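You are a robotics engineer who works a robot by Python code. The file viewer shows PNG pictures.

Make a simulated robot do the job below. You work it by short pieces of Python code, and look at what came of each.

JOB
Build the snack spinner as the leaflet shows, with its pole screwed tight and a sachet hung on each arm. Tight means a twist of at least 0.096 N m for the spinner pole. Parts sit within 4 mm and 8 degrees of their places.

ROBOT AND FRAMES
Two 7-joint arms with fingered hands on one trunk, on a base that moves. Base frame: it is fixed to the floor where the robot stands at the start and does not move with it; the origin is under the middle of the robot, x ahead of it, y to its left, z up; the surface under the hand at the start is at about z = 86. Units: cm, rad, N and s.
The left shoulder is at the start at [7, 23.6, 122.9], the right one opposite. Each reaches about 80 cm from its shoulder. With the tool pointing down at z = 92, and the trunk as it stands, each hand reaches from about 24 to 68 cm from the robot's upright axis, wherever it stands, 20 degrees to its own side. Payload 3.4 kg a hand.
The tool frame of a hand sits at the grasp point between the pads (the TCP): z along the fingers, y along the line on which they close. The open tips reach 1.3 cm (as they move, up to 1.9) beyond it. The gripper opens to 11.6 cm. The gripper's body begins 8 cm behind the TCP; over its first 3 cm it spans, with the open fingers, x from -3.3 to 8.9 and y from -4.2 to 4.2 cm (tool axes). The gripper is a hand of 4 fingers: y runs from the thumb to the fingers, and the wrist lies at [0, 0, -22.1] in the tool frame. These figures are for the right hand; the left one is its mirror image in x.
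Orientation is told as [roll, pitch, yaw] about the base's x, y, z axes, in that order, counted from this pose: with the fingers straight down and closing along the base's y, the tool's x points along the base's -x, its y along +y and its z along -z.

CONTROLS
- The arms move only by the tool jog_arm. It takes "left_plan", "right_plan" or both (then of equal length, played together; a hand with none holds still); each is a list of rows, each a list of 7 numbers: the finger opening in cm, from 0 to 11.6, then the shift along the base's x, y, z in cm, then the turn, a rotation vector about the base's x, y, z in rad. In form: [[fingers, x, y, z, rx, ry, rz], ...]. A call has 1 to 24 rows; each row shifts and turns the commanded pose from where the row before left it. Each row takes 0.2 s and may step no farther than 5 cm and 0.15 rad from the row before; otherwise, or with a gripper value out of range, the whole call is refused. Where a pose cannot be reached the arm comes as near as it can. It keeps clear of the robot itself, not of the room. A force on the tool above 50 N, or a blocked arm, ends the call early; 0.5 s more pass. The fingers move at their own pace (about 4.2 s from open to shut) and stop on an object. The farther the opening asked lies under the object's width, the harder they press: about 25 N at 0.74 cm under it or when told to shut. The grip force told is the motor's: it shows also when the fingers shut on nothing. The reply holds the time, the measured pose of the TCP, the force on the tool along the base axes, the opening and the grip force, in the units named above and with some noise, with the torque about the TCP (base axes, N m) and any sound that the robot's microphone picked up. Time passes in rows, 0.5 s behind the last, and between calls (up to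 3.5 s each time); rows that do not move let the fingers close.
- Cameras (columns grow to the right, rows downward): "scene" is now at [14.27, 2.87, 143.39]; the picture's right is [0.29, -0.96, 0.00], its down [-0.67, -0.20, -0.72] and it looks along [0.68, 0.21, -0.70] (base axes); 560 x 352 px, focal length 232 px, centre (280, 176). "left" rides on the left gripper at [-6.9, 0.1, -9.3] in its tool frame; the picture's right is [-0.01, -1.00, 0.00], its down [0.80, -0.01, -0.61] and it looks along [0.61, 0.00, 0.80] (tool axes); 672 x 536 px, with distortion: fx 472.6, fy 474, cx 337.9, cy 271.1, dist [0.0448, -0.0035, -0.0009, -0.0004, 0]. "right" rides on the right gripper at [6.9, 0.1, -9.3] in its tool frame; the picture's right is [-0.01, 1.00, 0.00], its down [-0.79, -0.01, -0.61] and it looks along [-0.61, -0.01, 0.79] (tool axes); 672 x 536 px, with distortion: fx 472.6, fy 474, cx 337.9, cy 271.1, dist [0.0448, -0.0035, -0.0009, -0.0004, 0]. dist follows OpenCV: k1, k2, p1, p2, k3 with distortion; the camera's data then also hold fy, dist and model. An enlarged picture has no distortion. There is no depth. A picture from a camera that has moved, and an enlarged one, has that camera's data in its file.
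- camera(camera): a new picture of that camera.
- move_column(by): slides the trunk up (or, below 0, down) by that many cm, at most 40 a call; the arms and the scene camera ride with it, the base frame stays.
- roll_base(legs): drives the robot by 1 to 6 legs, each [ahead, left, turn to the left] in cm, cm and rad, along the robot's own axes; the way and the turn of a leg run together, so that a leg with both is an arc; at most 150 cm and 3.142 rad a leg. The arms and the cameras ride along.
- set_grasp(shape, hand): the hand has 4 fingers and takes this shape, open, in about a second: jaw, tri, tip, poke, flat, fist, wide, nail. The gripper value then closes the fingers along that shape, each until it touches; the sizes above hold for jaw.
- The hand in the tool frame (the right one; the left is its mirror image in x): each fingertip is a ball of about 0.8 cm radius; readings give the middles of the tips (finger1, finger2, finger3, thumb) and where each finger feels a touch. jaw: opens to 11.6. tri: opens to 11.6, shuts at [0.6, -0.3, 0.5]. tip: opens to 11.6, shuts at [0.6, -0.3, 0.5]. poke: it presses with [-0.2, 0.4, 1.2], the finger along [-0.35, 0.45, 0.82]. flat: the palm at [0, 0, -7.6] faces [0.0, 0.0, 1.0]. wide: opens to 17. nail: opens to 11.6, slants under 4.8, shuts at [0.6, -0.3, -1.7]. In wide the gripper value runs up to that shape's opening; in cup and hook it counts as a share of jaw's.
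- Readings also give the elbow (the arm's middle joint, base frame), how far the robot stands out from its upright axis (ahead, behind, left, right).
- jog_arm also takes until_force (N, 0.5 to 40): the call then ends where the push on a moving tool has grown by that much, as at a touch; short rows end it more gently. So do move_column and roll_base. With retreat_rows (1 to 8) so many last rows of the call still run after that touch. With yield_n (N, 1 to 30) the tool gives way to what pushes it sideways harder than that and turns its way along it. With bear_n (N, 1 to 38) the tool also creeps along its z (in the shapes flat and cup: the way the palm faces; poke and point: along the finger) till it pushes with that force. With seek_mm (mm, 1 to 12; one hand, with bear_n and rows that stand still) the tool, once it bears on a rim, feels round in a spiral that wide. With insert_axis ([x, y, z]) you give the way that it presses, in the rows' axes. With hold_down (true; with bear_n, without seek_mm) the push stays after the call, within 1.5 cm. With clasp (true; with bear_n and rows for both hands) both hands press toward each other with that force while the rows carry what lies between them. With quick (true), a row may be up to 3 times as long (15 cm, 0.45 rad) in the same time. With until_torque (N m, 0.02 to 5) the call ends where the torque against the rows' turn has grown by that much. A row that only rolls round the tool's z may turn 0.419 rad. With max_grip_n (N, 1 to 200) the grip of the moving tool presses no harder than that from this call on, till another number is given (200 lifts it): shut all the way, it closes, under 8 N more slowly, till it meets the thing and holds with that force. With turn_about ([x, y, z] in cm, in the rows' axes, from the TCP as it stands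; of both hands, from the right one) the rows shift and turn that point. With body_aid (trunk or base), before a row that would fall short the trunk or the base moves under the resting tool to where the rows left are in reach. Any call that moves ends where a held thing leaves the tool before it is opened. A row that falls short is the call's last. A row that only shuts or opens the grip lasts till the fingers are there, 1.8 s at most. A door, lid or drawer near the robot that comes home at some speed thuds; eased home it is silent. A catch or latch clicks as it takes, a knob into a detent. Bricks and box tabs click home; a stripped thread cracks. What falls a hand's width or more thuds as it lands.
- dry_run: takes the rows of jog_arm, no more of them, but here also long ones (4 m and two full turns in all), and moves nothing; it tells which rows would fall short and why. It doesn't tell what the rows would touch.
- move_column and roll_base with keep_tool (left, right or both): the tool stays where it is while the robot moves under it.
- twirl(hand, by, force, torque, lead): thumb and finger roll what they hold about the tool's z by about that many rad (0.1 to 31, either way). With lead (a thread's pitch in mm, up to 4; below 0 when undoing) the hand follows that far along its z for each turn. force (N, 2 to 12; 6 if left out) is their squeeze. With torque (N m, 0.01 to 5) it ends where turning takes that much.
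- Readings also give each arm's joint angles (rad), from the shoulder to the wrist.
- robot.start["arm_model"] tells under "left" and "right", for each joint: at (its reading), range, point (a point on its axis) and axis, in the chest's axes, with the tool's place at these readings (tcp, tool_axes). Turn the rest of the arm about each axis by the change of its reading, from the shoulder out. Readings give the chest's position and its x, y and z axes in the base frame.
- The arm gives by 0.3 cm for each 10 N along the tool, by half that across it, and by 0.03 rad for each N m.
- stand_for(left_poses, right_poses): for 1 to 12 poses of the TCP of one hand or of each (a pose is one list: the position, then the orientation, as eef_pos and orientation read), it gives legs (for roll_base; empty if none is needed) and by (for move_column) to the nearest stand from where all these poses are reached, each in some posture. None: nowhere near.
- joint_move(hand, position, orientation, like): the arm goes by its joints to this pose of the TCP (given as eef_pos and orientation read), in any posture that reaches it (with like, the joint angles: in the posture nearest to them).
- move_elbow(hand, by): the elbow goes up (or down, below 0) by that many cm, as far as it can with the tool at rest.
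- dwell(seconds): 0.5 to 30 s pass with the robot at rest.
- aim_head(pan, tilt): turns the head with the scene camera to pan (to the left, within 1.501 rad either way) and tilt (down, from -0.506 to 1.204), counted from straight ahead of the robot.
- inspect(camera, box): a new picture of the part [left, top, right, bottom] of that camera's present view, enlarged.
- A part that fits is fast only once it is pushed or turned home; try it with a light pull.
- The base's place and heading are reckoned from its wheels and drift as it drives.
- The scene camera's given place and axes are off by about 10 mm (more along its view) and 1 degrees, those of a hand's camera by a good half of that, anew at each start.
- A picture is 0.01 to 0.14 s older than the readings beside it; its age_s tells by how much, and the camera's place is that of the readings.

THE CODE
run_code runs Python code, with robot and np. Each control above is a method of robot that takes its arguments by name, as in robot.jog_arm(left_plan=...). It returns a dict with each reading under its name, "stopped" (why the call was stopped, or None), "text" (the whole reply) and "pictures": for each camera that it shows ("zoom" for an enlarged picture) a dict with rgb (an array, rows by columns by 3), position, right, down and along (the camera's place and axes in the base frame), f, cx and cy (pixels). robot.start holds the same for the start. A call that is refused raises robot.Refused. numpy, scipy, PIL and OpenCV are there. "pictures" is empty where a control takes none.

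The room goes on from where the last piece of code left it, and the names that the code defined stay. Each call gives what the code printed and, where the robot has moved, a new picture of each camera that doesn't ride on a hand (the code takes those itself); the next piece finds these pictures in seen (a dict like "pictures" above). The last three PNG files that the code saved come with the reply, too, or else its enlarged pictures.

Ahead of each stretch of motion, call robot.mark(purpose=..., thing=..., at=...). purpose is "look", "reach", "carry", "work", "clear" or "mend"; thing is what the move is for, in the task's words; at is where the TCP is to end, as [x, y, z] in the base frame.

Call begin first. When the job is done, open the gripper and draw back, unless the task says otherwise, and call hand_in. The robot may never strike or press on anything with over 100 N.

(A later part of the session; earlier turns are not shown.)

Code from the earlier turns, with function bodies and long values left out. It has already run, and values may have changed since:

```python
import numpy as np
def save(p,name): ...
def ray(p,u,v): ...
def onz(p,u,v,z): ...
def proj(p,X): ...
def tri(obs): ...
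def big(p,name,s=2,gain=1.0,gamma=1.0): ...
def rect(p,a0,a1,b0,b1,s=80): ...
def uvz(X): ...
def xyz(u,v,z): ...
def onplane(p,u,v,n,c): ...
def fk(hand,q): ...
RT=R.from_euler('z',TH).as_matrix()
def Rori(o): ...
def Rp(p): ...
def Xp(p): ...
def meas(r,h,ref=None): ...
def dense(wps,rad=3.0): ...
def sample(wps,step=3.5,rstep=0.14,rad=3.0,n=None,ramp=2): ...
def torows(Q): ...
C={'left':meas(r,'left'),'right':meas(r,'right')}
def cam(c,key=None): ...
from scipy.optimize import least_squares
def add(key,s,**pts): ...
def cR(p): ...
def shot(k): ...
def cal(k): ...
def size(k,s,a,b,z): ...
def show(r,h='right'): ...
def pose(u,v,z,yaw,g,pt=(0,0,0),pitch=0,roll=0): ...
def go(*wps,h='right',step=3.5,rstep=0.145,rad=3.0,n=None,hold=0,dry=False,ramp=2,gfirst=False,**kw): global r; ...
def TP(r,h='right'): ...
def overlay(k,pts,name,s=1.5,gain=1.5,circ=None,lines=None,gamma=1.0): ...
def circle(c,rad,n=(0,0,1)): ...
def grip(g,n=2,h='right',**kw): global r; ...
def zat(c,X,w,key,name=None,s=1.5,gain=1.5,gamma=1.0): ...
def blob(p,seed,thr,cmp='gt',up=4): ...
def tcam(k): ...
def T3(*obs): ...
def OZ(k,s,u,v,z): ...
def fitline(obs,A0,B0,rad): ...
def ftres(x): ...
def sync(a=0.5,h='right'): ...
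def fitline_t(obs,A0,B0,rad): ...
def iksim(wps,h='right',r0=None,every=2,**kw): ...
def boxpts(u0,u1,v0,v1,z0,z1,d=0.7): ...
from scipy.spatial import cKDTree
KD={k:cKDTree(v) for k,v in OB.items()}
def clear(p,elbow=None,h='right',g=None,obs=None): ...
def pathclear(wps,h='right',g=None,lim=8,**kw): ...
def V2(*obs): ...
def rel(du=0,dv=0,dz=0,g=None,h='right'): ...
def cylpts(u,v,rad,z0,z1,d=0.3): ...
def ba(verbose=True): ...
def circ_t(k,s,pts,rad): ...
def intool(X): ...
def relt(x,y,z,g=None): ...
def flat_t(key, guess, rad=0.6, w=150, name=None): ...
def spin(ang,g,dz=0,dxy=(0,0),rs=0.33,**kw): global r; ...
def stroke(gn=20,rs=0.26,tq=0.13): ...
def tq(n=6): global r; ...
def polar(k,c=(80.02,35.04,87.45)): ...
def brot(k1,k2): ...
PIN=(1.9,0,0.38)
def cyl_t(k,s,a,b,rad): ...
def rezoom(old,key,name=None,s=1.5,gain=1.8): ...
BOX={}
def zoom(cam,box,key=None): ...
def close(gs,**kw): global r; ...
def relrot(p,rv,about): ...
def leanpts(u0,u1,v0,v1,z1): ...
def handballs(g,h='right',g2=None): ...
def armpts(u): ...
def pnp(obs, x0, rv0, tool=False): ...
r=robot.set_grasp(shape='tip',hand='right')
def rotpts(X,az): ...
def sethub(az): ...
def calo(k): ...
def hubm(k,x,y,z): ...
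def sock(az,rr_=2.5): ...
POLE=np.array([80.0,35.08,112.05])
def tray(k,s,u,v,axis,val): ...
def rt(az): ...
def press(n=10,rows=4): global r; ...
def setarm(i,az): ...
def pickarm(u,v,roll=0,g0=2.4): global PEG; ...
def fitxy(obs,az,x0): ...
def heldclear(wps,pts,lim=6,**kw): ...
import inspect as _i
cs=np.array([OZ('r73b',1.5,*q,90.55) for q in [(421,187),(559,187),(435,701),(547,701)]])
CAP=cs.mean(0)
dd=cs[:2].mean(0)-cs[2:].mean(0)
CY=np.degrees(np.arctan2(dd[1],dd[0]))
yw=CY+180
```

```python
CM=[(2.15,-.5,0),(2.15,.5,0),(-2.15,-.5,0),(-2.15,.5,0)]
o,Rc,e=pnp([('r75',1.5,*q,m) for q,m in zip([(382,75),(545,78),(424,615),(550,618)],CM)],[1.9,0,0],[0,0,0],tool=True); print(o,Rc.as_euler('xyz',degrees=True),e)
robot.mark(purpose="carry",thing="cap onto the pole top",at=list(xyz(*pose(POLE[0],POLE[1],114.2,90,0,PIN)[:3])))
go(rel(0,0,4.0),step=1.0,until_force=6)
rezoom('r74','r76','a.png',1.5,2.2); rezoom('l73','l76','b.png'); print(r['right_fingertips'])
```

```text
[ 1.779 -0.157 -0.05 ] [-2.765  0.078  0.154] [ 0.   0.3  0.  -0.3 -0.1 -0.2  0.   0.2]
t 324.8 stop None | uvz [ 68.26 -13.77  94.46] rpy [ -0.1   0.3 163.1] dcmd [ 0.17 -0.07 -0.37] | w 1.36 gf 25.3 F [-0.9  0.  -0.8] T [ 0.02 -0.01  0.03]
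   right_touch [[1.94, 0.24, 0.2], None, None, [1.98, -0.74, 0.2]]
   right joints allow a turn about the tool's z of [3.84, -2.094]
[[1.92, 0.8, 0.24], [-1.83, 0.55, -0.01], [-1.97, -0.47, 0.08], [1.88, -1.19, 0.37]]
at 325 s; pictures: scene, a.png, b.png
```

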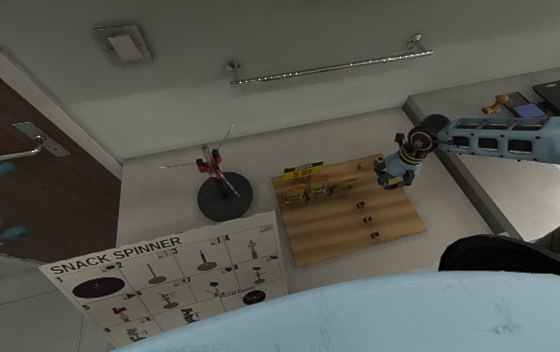

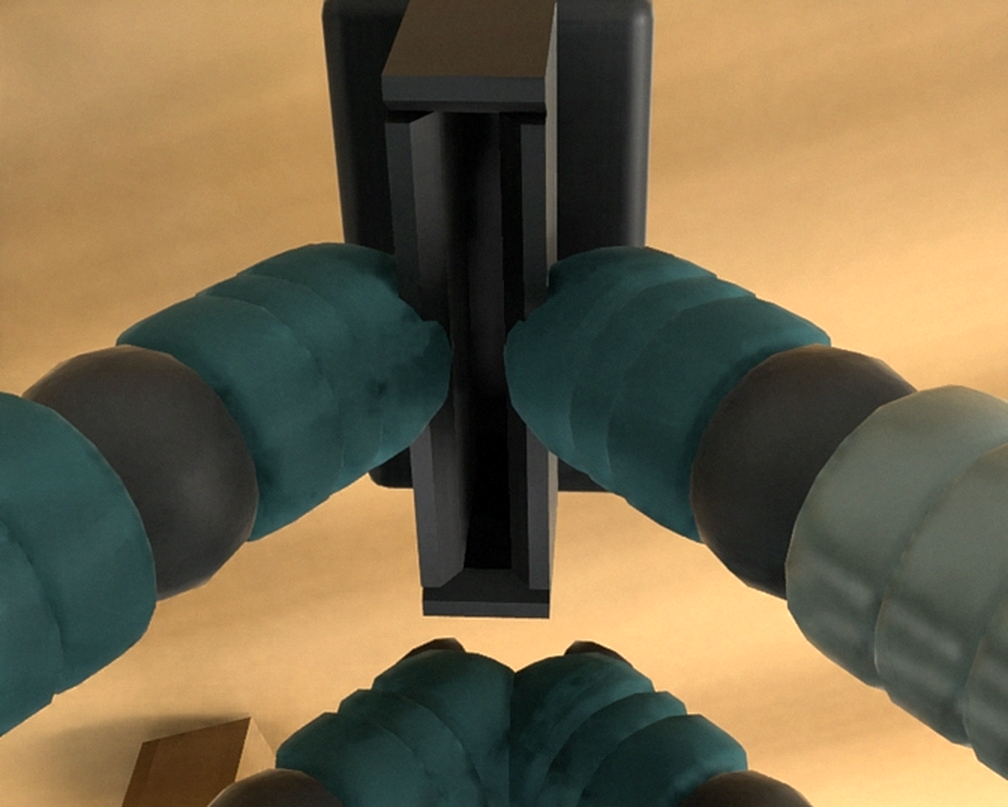

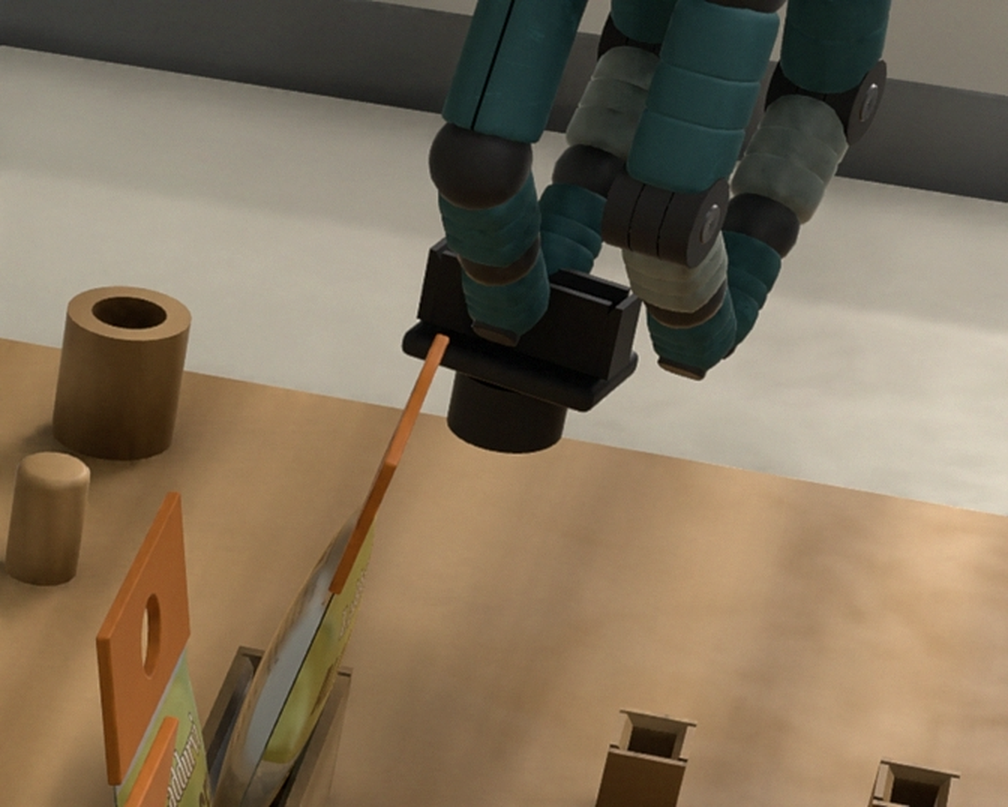

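```python
b=BOX['r74']; big(zoom('right',[b[0]-20,b[1]-45,b[2]+20,b[3]-13],'r77'),'a.png',1.5,2.4)
print(T3(('r73b',1.5,427,137),('r74',1.5,429,19)),T3(('r73b',1.5,553,137),('r74',1.5,574,19)))
print(T3(('r73b',1.5,421,187),('r74',1.5,410,100)),T3(('r73b',1.5,559,187),('r74',1.5,575,100)))
```

```text
(array([ 72.222, -14.318,  88.241]), [0.02, 0.02]) (array([ 71.878, -15.325,  88.122]), [0.02, 0.02])
(array([ 72.247, -14.337,  89.987]), [0.02, 0.02]) (array([ 71.907, -15.327,  89.88 ]), [0.01, 0.01])
at 325 s; pictures: a.png
```

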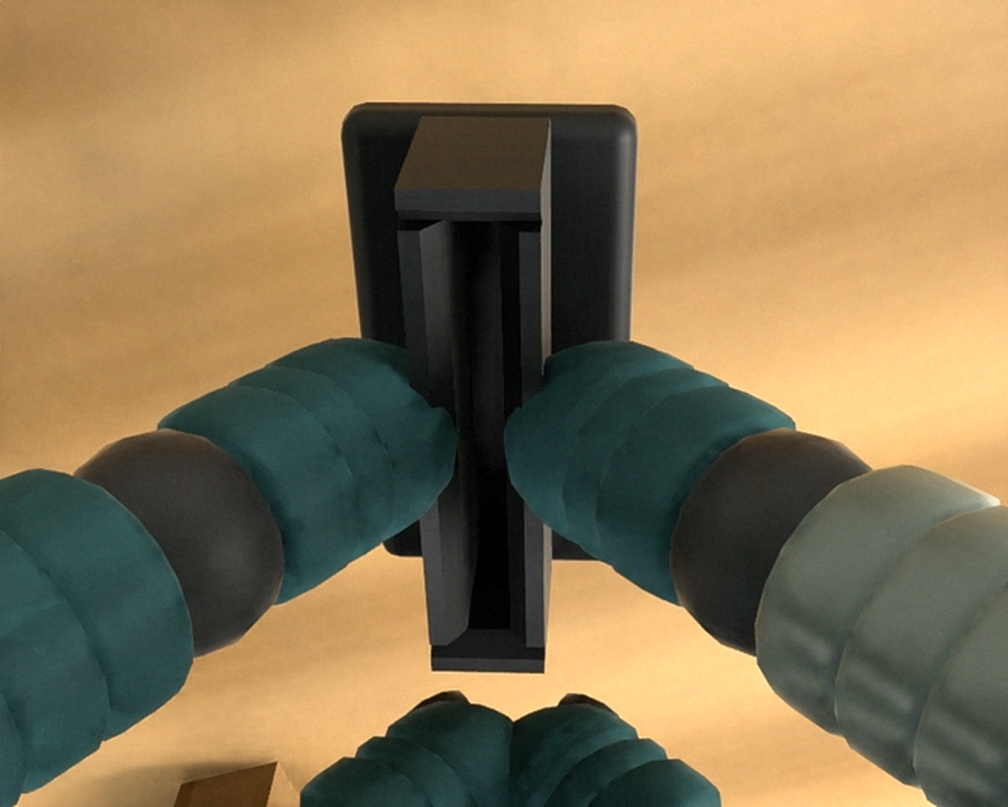

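```python
CM2=CM+[(2.15,-.5,1.65),(2.15,.5,1.65)]
o0,R0,e=pnp([('r74',1.5,*q,m) for q,m in zip([(410,100),(575,100),(446,640),(573,640),(429,19),(574,19)],CM2)],[1.9,0,0],[0,0,0],tool=True); print(o0,R0.as_euler('xyz',degrees=True),e)
o,Rc,e=pnp([('r77',1.5,*q,m) for q,m in zip([(394,188),(542,190),(431,670),(545,673),(420,117),(550,118)],CM2)],[1.9,0,0],[0,0,0],tool=True); print(o,Rc.as_euler('xyz',degrees=True),e)
NB=o+Rc.apply([0,0,3.75]); print(NB)
def level(yaw,Rc,ax=(0,0,1)):
    f=lambda x:(RT.T@Rp(pose(0,0,0,yaw,0,pitch=x[0],roll=x[1]))@Rc.apply(ax))[:2]
    return least_squares(f,[0,0]).x
pr=level(90,Rc); print(pr)
cp=lambda u,v,z,yaw=90:pose(u,v,z,yaw,0,NB,pitch=pr[0],roll=pr[1])
W=[cp(70.5,-13,106,150),cp(76,15,116,105),cp(POLE[0],POLE[1],116),cp(POLE[0],POLE[1],112.9)]
KD.pop('clip',None); pathclear(W); heldclear(W,[NB]); iksim(W,every=4)
```

```text
[ 1.667  0.022 -0.177] [-0.109 -0.722  0.133] [ 0.4  0.3 -0.4 -0.1 -0.1  0.2 -0.   0.1  0.9 -0.1 -0.8 -0.4]
[ 1.775 -0.159 -0.041] [-1.699 -0.094  0.268] [ 0.8  0.4 -0.7 -0.1  0.3  0.6 -0.5 -0.1  1.2 -0.3 -0.9 -0.4]
[ 1.769 -0.047  3.707]
[ 0.101 -1.699]
{'s1': (4.6, 0), 'shelf': (4.0, 50), 'pole': (3.3, 71), 'w1': (7.5, 71), 'w2': (7.6, 71), 'w3': (7.5, 71)} 72
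held {'pole': (0.9, 100), 'w1': (5.4, 100), 'w2': (5.4, 100), 'w3': (5.4, 100)} 101
0 [ 1.35  1.38 -2.03  1.76 -1.77  0.92 -0.82] elb [ 46. -22. 136.] wr [ 68. -14. 117.]
4 [ 1.53  1.56 -1.9   1.96 -1.71  1.21 -0.69] elb [ 41. -22. 138.] wr [ 68. -13. 127.]
8 [ 1.65  1.4  -1.78  2.12 -1.63  1.42 -0.08] elb [ 46. -22. 139.] wr [ 70.  -4. 135.]
12 [ 1.7   0.97 -1.71  2.05 -1.53  1.49  0.61] elb [ 56. -16. 141.] wr [ 73.   9. 139.]
16 [ 1.72  0.49 -1.66  1.74 -1.47  1.52  1.06] elb [ 64.  -6. 143.] wr [ 76.  22. 142.]
20 [ 1.7  -0.02 -1.65  1.19 -1.45  1.53  1.19] elb [ 65.   8. 142.] wr [ 79.  36. 142.]
22 [ 1.65 -0.07 -1.69  1.13 -1.48  1.49  1.2 ] elb [ 65.  10. 141.] wr [ 79.  37. 139.]
at 325 s; pictures: none, as the robot has not moved
```

```python
W=[cp(70.5,-13,106,150),cp(76,15,114.6,105),cp(POLE[0],POLE[1],114.6),cp(POLE[0],POLE[1],112.9)]
heldclear(W,[NB],rad=2); go(*W,rad=3)
zat('left',(80,35.05,113),140,'l78','a.png',1.5,1.8)
zat('scene',(80,35.05,113),93,'s78','b.png',2,1.5)
x,M=TP(r); print(uvz(x+M@NB))
```

```text
held {'pole': (0.9, 99), 'w1': (5.4, 99), 'w2': (5.4, 99), 'w3': (5.4, 99)} 100
t 330.3 stop None | uvz [ 80.16  36.56 116.34] rpy [-1.9  0.4 90.2] dcmd [ 0.31 -0.29 -0.26] | w 1.36 gf 24.4 F [-0.2 -0.1  0. ] T [-0.04  0.04 -0.04]
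   right_touch [[1.92, 0.33, 0.24], None, None, [1.85, -0.68, 0.25]]
   right joints allow a turn about the tool's z of [1.745, -4.189]
[ 80.333  34.77  112.649]
at 330 s; pictures: scene, a.png, b.png
```

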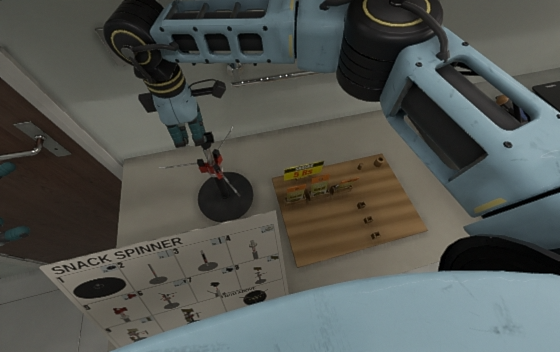

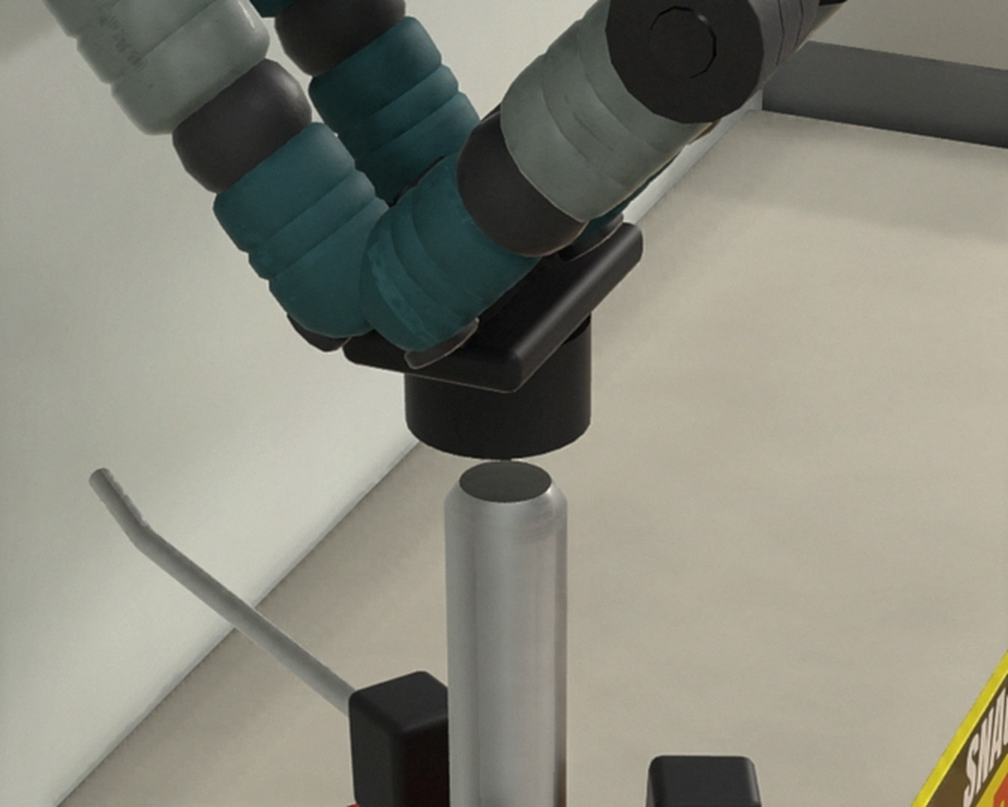

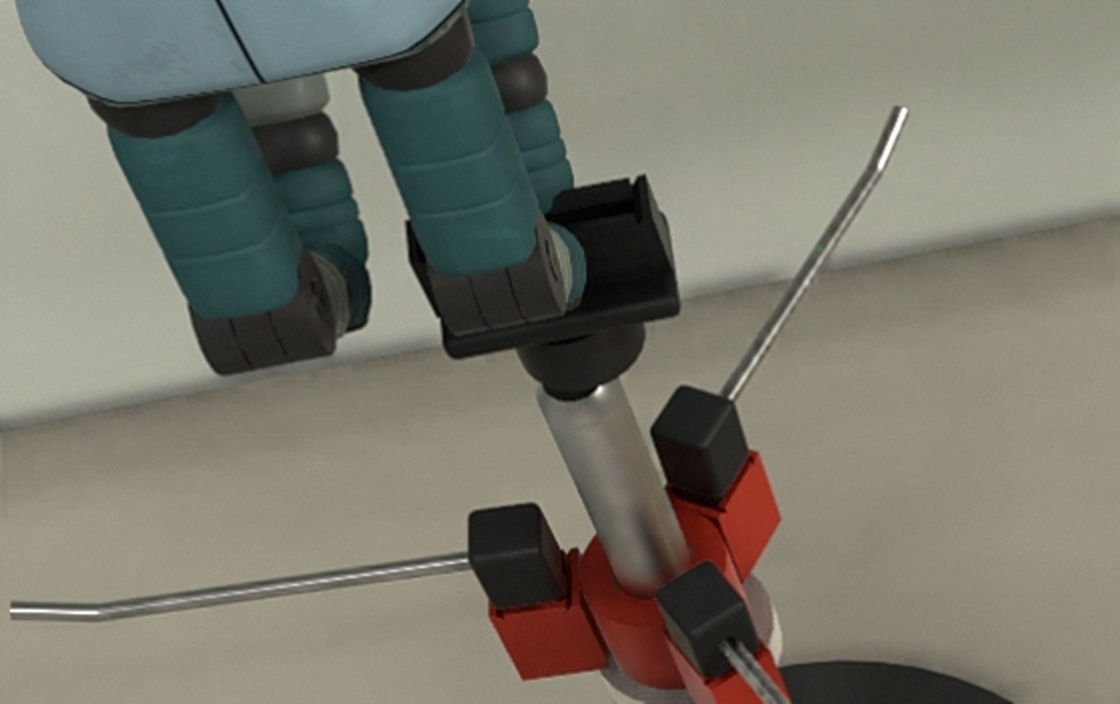

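```python
def circfit(obs,rad,x0):
    def res(x): return [np.linalg.norm(OZ(k,s,u,v,x[2])[:2]-x[:2])-rad for k,s,u,v in obs]
    s=least_squares(res,x0); return s.x,np.round(s.fun,2)
nk,e=circfit([('l78',1.5,*q) for q in [(407,425),(425,444),(460,456),(498,459),(540,454),(575,441),(590,424)]]+[('s78',2,*q) for q in [(521,358),(535,377),(620,375),(636,359),(644,338)]],1.2,[80.2,34.8,112.7]); print(nk,e)
pt,e=circfit([('l78',1.5,*q) for q in [(460,481),(552,481),(506,461),(506,502)]]+[('s78',2,*q) for q in [(545,392),(570,401),(595,390)]],0.6,[80,35,112]); print(pt,e)
print(pt-nk, np.array(POLE)[:2]-uvz(x+M@NB)[:2])
```

```text
[ 80.338  34.686 112.59 ] [-0.06 -0.02  0.01  0.02  0.03  0.06  0.06 -0.05 -0.13 -0.13 -0.08 -0.02]
[ 80.109  35.068 111.902] [-0.1   0.09 -0.06  0.02 -0.05 -0.13 -0.09]
[-0.229  0.382 -0.688] [-0.333  0.31 ]
at 330 s; pictures: none, as the robot has not moved
```

```python
go(rel(-0.26,0.34,-0.25),step=0.3,ramp=0)
x,M=TP(r); print(uvz(x+M@NB))
rezoom('l78','l79','a.png'); rezoom('s78','s79','b.png',2,2.2)
```

```text
t 331.1 stop None | uvz [ 79.87  37.11 116.05] rpy [-1.9  0.5 90.2] dcmd [ 0.28 -0.09 -0.3 ] | w 1.36 gf 24.8 F [-0.2  0.3 -0.5] T [-0.02  0.02  0.  ]
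   right_touch [[1.99, 0.31, 0.13], None, None, [1.91, -0.67, 0.23]]
   right joints allow a turn about the tool's z of [1.745, -4.189]
[ 80.043  35.304 112.363]
at 331 s; pictures: scene, a.png, b.png
```

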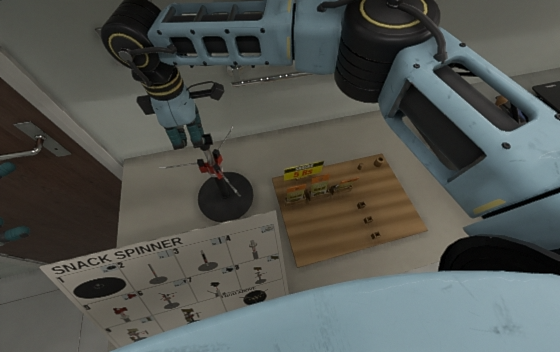

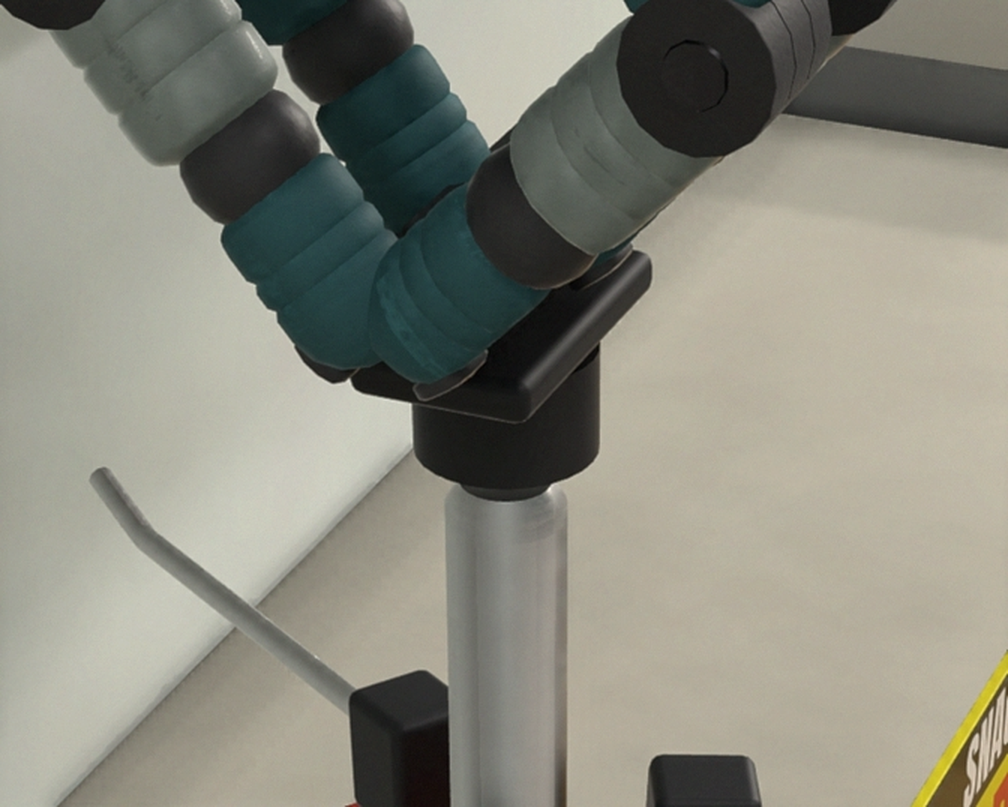

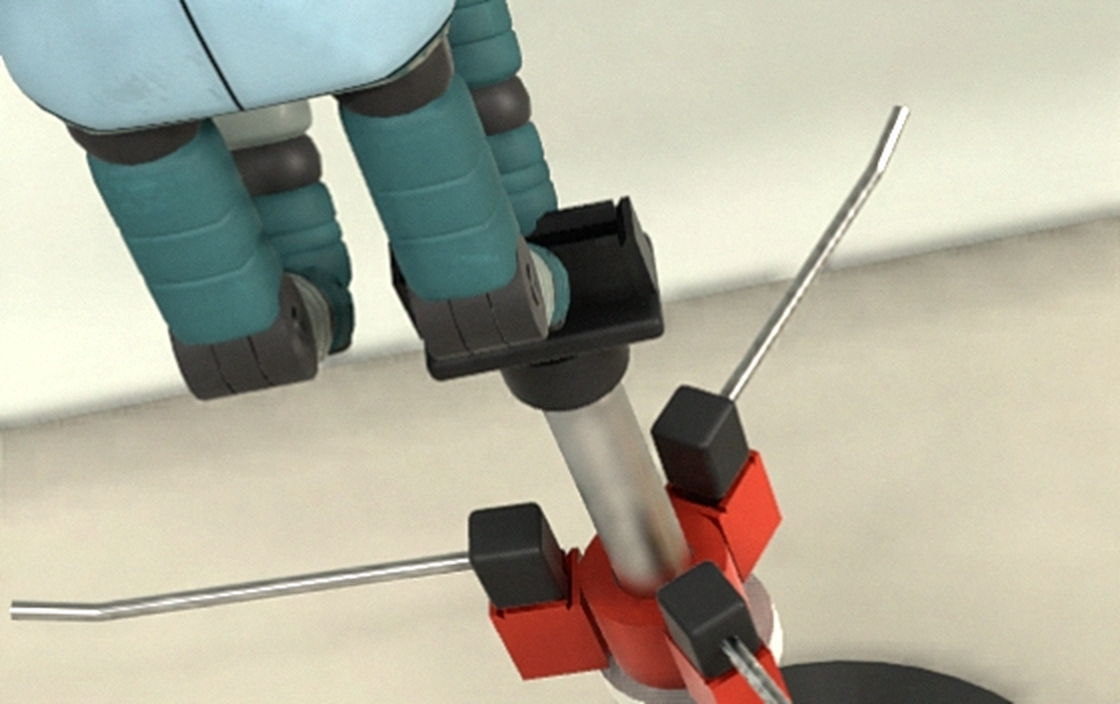

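```python
go(rel(0,-0.06,-0.3),rel(0,-0.06,-2.6),step=0.25,rad=0.1,until_force=5,ramp=0)
x,M=TP(r); print(uvz(x+M@NB)); print(r['text'][-400:])
rezoom('l78','l80','a.png'); rezoom('s78','s80','b.png',2,2.2); rezoom('r77','r80','c.png',1.5,2.2)
```

```text
t 333.8 stop stopped in row 11 (right hand): the force on the tool changed by as much as was asked; the commanded pose now lies on the row's line, as far along as the tool got | uvz [ 79.72  36.93 114.19] rpy [-1.9  0.5 90.2] dcmd [ 0.13 -0.21  0.44] | w 1.33 gf 24.8 F [ 0.7 -1.7  0.1] T [-0.01 -0.01  0.01]
   right_touch [[1.85, 0.21, 0.14], None, None, [1.95, -0.7, 0.3]]
   right joints allow a turn about the tool's z of [1.745, -4.189]
   heard snap
   stopped in row 11 (right hand) the force on the tool changed by as much as was asked; the commanded pose now lies on the row's line, as far along as the tool got
[ 79.894  35.125 110.503]
ing: [26.48, 32.95, 0.155]
stands out: [53.6, 26.3, 58.8, 29.0]
chest position: [27.09, 33.33, 138.81]
chest axes: [[0.9878, 0.1556, -0.0021], [-0.1556, 0.9878, -0.0016], [0.0018, 0.0019, 1.0]]
head pan, tilt: [-0.251, 1.051]
heard: snap
stopped in row 11 (right hand): the force on the tool changed by as much as was asked; the commanded pose now lies on the row's line, as far along as the tool got
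at 334 s; pictures: scene, a.png, b.png, c.png
```

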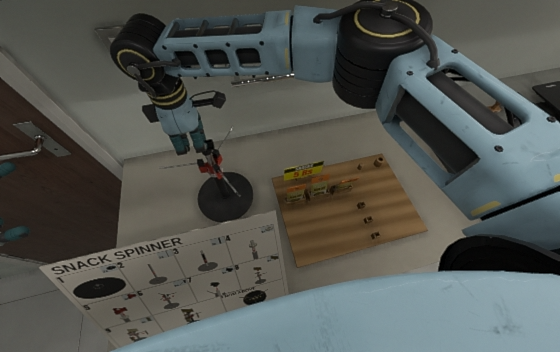

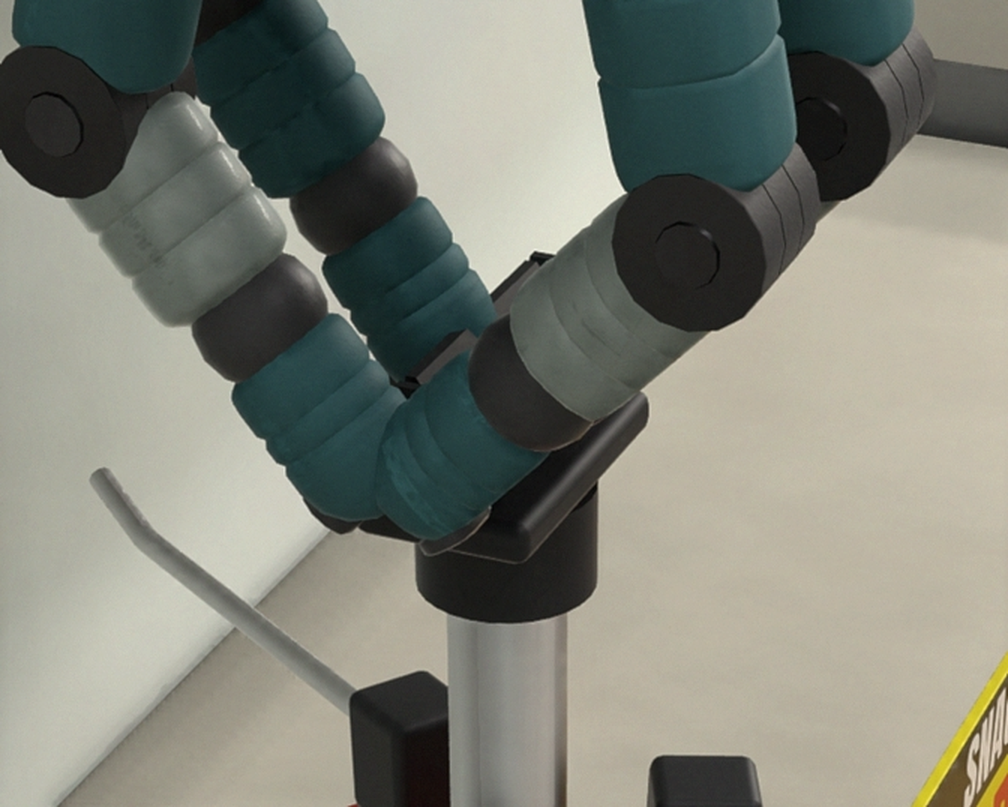

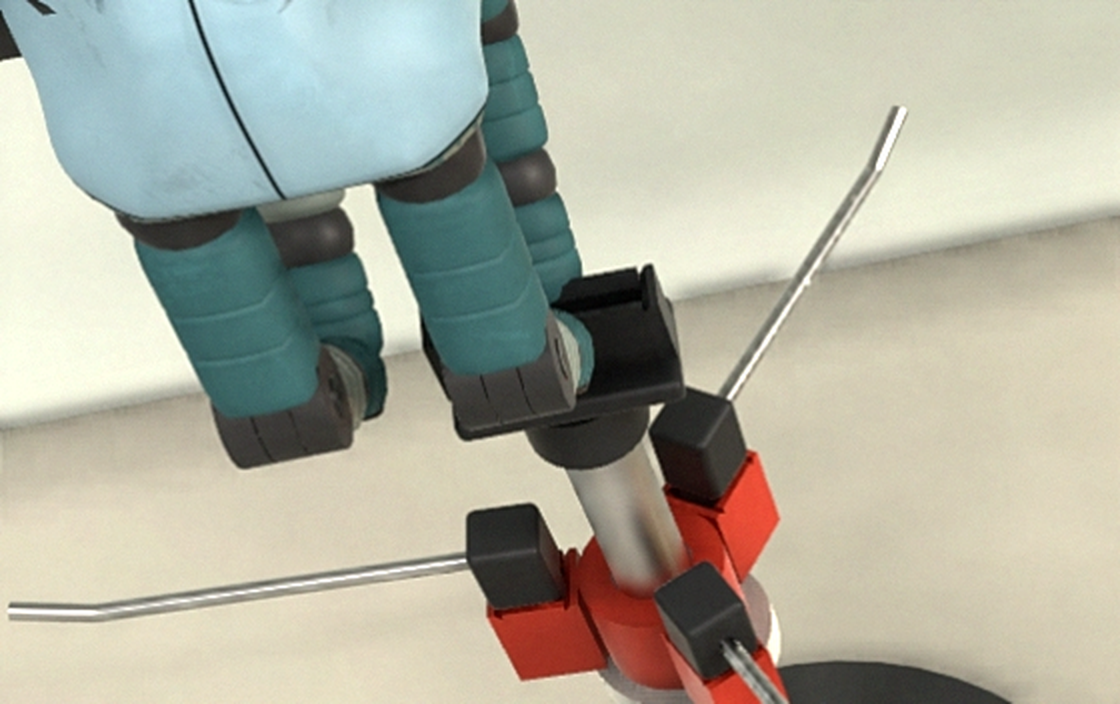

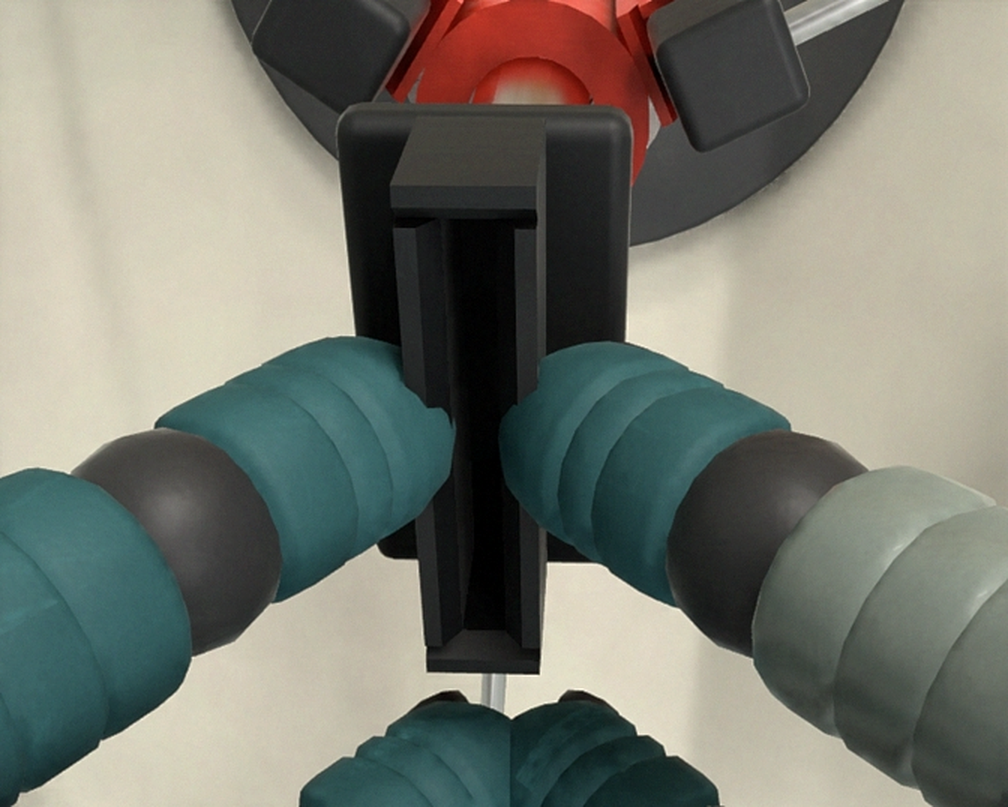

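```python
robot.mark(purpose="work",thing="press the cap home and try it",at=list(xyz(*C['right'][:3])))
press(8,4)
r=robot.jog_arm(right_plan=[[0,0,0,0.08,0,0,0]]*6,until_force=9.5); m=show(r); C['right'][:3]=m[:3]
rezoom('l78','l81','a.png')
```

```text
t 334.8 stop None | uvz [ 79.65  37.05 114.01] rpy [-2.2  0.5 90.3] dcmd [-0.06  0.12 -0.18] | w 1.34 gf 25.3 F [ 2.8 -2.4  8.3] T [-0.13 -0.02  0.04]
   left_mean force [-0.25, 0.17, 0.04]
   right_mean force [2.32, -1.66, 6.01]
   right_touch [[1.89, 0.28, 0.18], None, None, [1.88, -0.71, 0.25]]
   right joints allow a turn about the tool's z of [1.745, -4.189]
t 336.1 stop None | uvz [ 79.79  37.   114.34] rpy [-1.9  0.5 90.2] dcmd [ 0.13 -0.05  0.33] | w 1.32 gf 25.1 F [ 1.7 -2.8 -1.8] T [0.   0.02 0.06]
   right_touch [[1.87, 0.24, 0.17], None, None, [1.84, -0.7, 0.4]]
   right joints allow a turn about the tool's z of [1.745, -4.189]
at 336 s; pictures: scene, a.png
```

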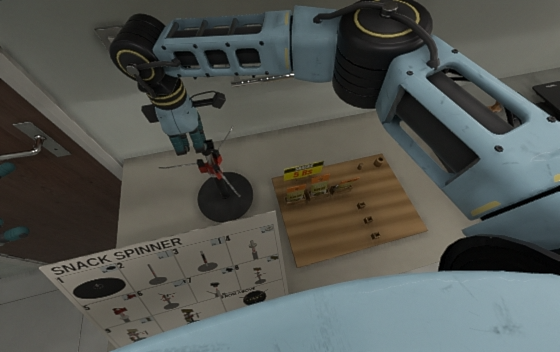

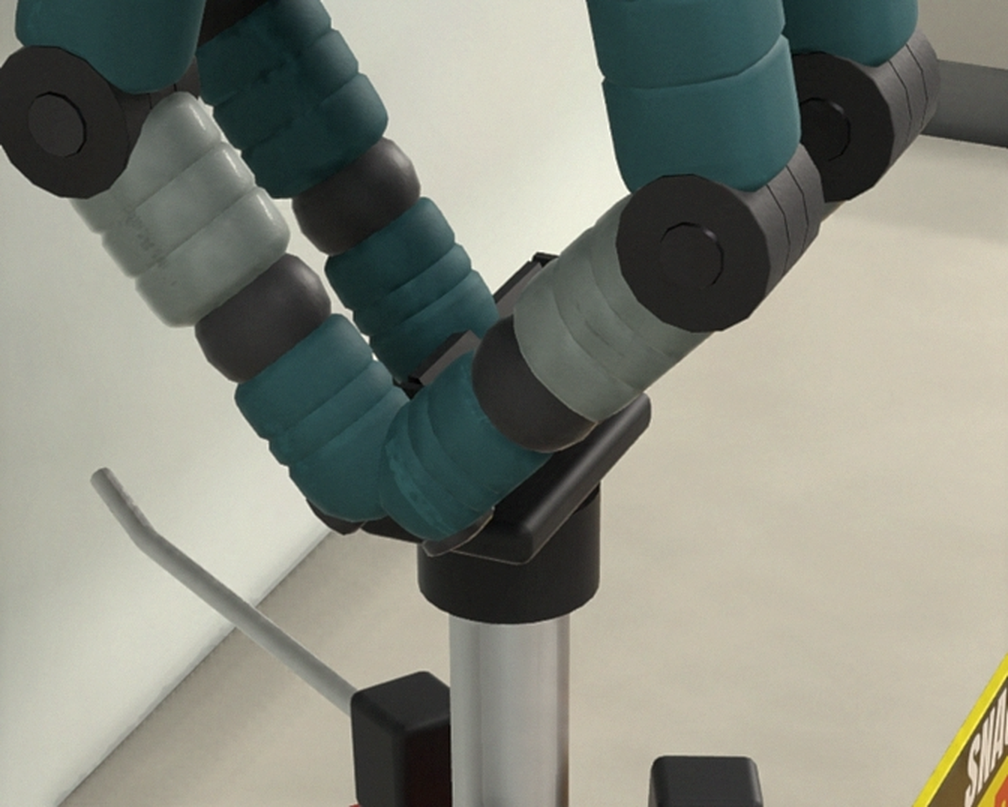

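```python
robot.mark(purpose="clear",thing="cap",at=list(xyz(*C['right'][:3])))
grip(2.6,1)
KD['cap']=cKDTree(np.vstack([boxpts(78.8,81.2,32.8,37.3,112,112.6,.3),boxpts(79.5,80.5,32.9,37.2,112.6,114.3,.3)]))
zat('scene',(80,9,91),93,'s82','a.png',2,1.5)
zat('left',(80,9,91.5),130,'l82','b.png',1.5,1.8)
rezoom('r77','r82','c.png',1.5,2.2)
```

```text
t 337.2 stop None | uvz [ 79.75  37.03 114.31] rpy [-1.9  0.4 90.2] dcmd [-0.03  0.04 -0.03] | w 2.52 gf 0.0 F [-0.1  0.4 -0.4] T [-0.03 -0.02 -0.02]
   left_mean force [-0.05, 0.23, -0.1]
   right_mean force [1.03, -1.1, -0.62]
   right joints allow a turn about the tool's z of [1.745, -4.189]
[[1.91, 1.96, 0.37], [-1.96, 1.92, 0.43], [-1.89, -1.93, 0.55], [1.96, -2.11, 0.33]]
at 337 s; pictures: scene, a.png, b.png, c.png
```

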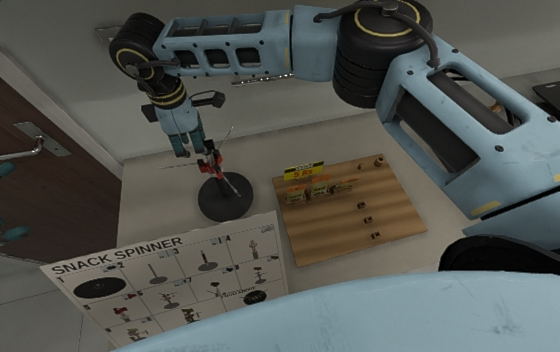

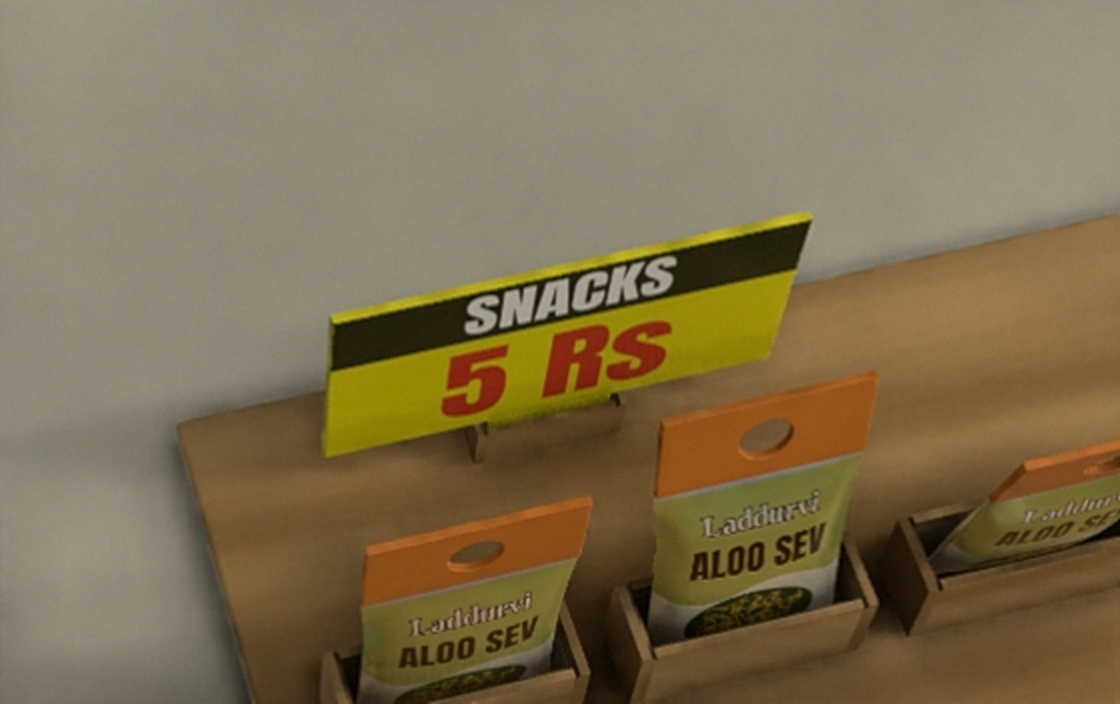

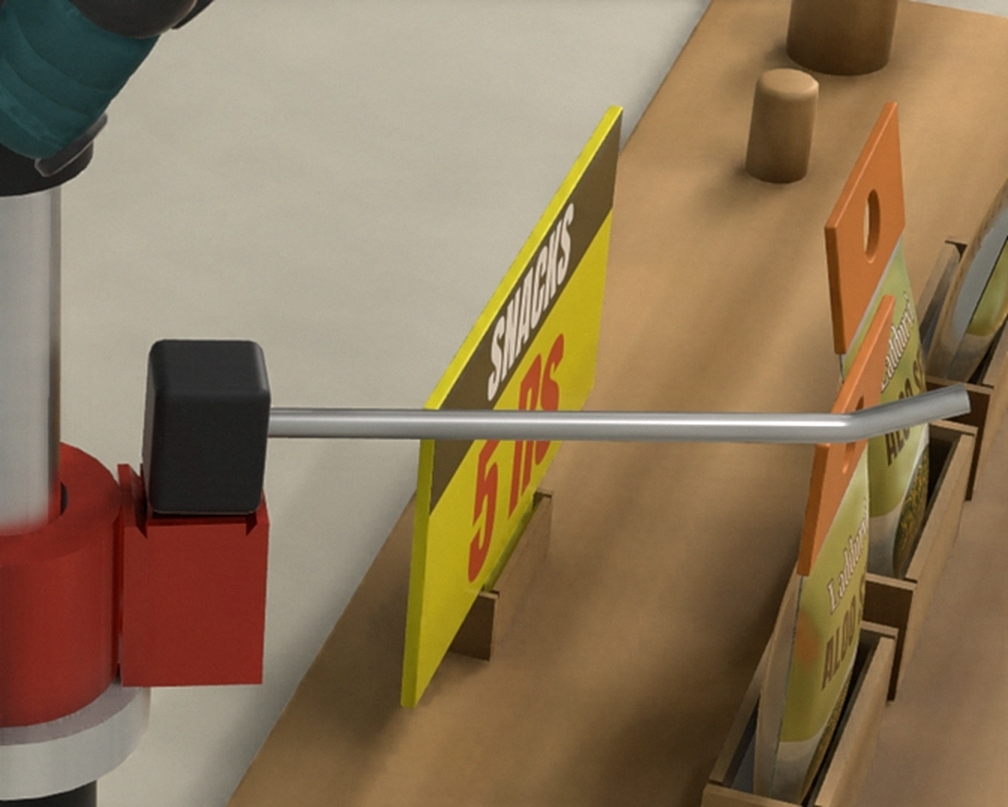

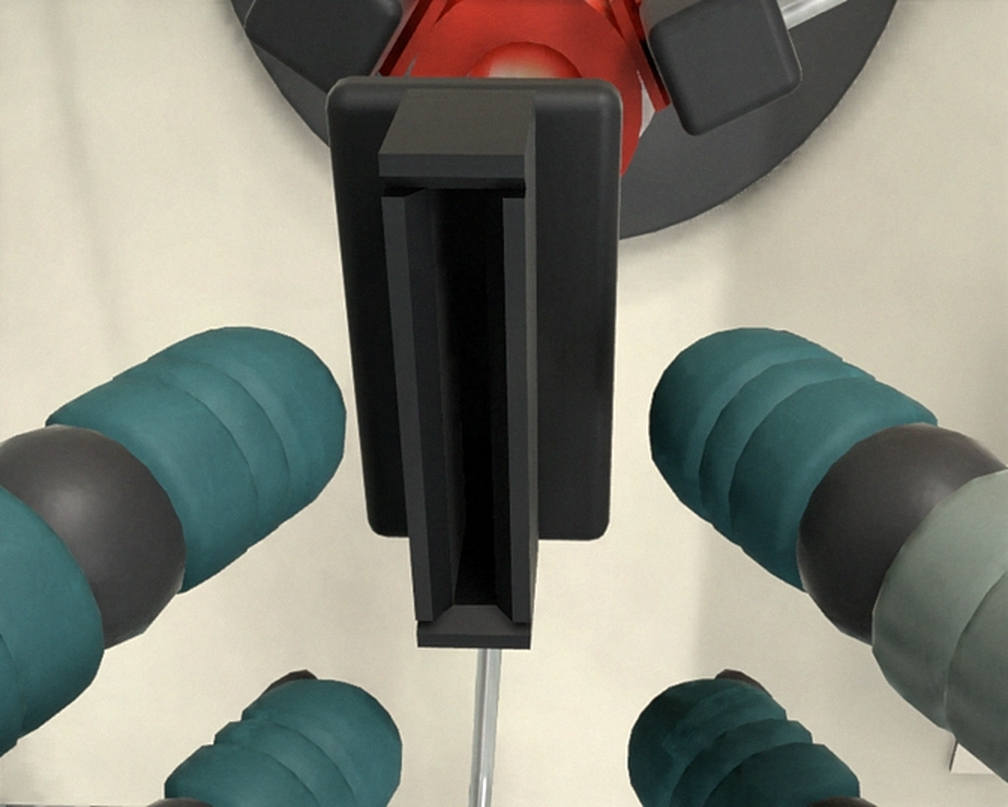

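```python
o,Rc,e=pnp([('r82',1.5,*q,m) for q,m in zip([(378,153),(524,155),(418,647),(530,649),(407,90),(536,91)],CM2)],[1.9,0,0],[0,0,0],tool=True); print(o,Rc.as_euler('xyz',degrees=True),e)
x,M=TP(r); SLOT=uvz(x+M@o); sd=uvz(M@Rc.apply([-1,0,0])); print(SLOT,np.degrees(np.arctan2(sd[1],sd[0])),uvz(M@Rc.apply([0,0,-1])))
print(T3(('s82',2,812,220),('l82',1.5,623,108)),T3(('s82',2,331,323),('l82',1.5,437,412)),T3(('s82',2,326,457),('l82',1.5,414,708)),T3(('s82',2,768,358),('l82',1.5,593,385)),sep='\n')
print('s2',T3(('s82',2,877,375),('l82',1.5,898,103)),T3(('s82',2,662,422),('l82',1.5,835,227)))
print('s3',T3(('s82',2,593,499),('l82',1.5,895,297)),T3(('s82',2,367,550),('l82',1.5,826,446)))
```

```text
[ 1.957 -0.278  0.104] [-1.975 -1.02   0.302] [ 0.4  0.3 -0.3 -0.1 -0.3 -0.   0.3  0.2  0.9 -0.2 -1.  -0.2]
[ 80.043  35.076 114.23 ] 89.97361936175989 [ 0.    -0.011  1.   ]
(array([79.756,  2.636, 95.249]), [0.09, 0.09])
(array([79.699, 15.625, 95.332]), [0.11, 0.11])
(array([79.699, 15.578, 88.35 ]), [0.1, 0.1])
(array([79.744,  2.674, 88.341]), [0.09, 0.09])
s2 (array([73.978,  3.374, 96.977]), [0.13, 0.13]) (array([73.987,  8.919, 97.027]), [0.13, 0.13])
s3 (array([72.33 , 11.215, 97.129]), [0.13, 0.13]) (array([72.319, 16.793, 97.189]), [0.12, 0.12])
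at 337 s; pictures: none, as the robot has not moved
```

```python
print(KD['s2'].data.min(0),KD['s2'].data.max(0))
for z in (94.6,94.2,93.6):
    for g in (1.2,1.6,2.0): print(z,g,{k:v for k,v in clear(pose(79.9,9.13,z,90,g)).items() if v<3})
W=[rel(0,0,3.2),pose(79.9,24,117.5,90,1.8),pose(79.9,9.13,108,90,1.8),pose(79.9,9.13,98,90,1.8)]
pathclear(W); iksim(W,every=4)
```

```text
[72.1  3.6 88. ] [74.5  9.3 97.5]
94.6 1.2 {'s2': 0.4, 's3': 2.2, 'hdr': 0.1}
94.6 1.6 {'s2': 0.4, 's3': 2.1, 'hdr': 0.3}
94.6 2.0 {'s2': 0.3, 's3': 2.0, 'hdr': 0.5}
94.2 1.2 {'s2': 0.3, 's3': 2.1, 'hdr': 0.2}
94.2 1.6 {'s2': 0.2, 's3': 2.0, 'hdr': 0.3}
94.2 2.0 {'s2': 0.1, 's3': 1.9, 'hdr': 0.5}
93.6 1.2 {'s2': 0.3, 's3': 2.0, 'hdr': 0.1}
93.6 1.6 {'s2': 0.1, 's3': 1.9, 'hdr': 0.3}
93.6 2.0 {'s2': 0.0, 's3': 1.8, 'hdr': 0.5}
{'s1': (7.5, 45), 's2': (2.4, 45), 's3': (4.0, 45), 'hdr': (1.6, 45), 'shelf': (6.2, 6), 'pole': (1.4, 0), 'hub': (7.4, 0), 'w1': (5.2, 0), 'w2': (5.3, 0), 'w3': (5.4, 0), 'cap': (0.6, 0)} 46
0 [ 1.6  -0.07 -1.7   1.14 -1.51  1.45  1.21] elb [ 66.  10. 139.] wr [ 79.  37. 136.]
4 [ 1.67  0.2  -1.67  1.4  -1.48  1.5   1.2 ] elb [ 66.   2. 141.] wr [ 80.  30. 140.]
8 [ 1.62  0.58 -1.73  1.65 -1.54  1.43  1.07] elb [ 63.  -7. 140.] wr [ 80.  18. 136.]
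12 [ 1.48  0.77 -1.83  1.65 -1.66  1.26  0.91] elb [ 60. -12. 136.] wr [ 80.   9. 127.]
15 [ 1.37  0.7  -1.88  1.53 -1.72  1.13  0.89] elb [ 61. -10. 133.] wr [ 80.   9. 120.]
at 337 s; pictures: none, as the robot has not moved
```

```python
robot.mark(purpose="reach",thing="sign",at=list(xyz(79.9,9.13,94.5)))
W=[rel(0,0,3.4),pose(79.8,24,117.7,90,1.8),pose(79.8,9.13,108,90,1.8),pose(79.8,9.13,97.8,90,1.8)]
pathclear(W,rad=2,lim=3)
go(*W,rad=2)
zat('right',(79.9,9.1,95),520,'r83','a.png',1.5,1.5)
zat('left',(78,9,96),130,'l83','b.png',1.5,1.8)
print(r['right_fingertips'])
```

```text
{'s2': (2.2, 46), 'hdr': (1.4, 46), 'pole': (1.4, 0), 'cap': (0.6, 0)} 47
t 340.7 stop None | uvz [79.51  9.3  97.92] rpy [ 0.   0.2 90. ] dcmd [-0.29  0.17  0.12] | w 1.88 gf 0.1 F [ 0.1  0.5 -0.1] T [-0.02  0.01  0.  ]
   right joints allow a turn about the tool's z of [2.094, -3.84]
[[1.88, 1.83, 0.52], [-1.94, 1.7, 0.4], [-1.9, -1.73, 0.46], [1.93, -1.73, 0.37]]
at 341 s; pictures: scene, a.png, b.png
```

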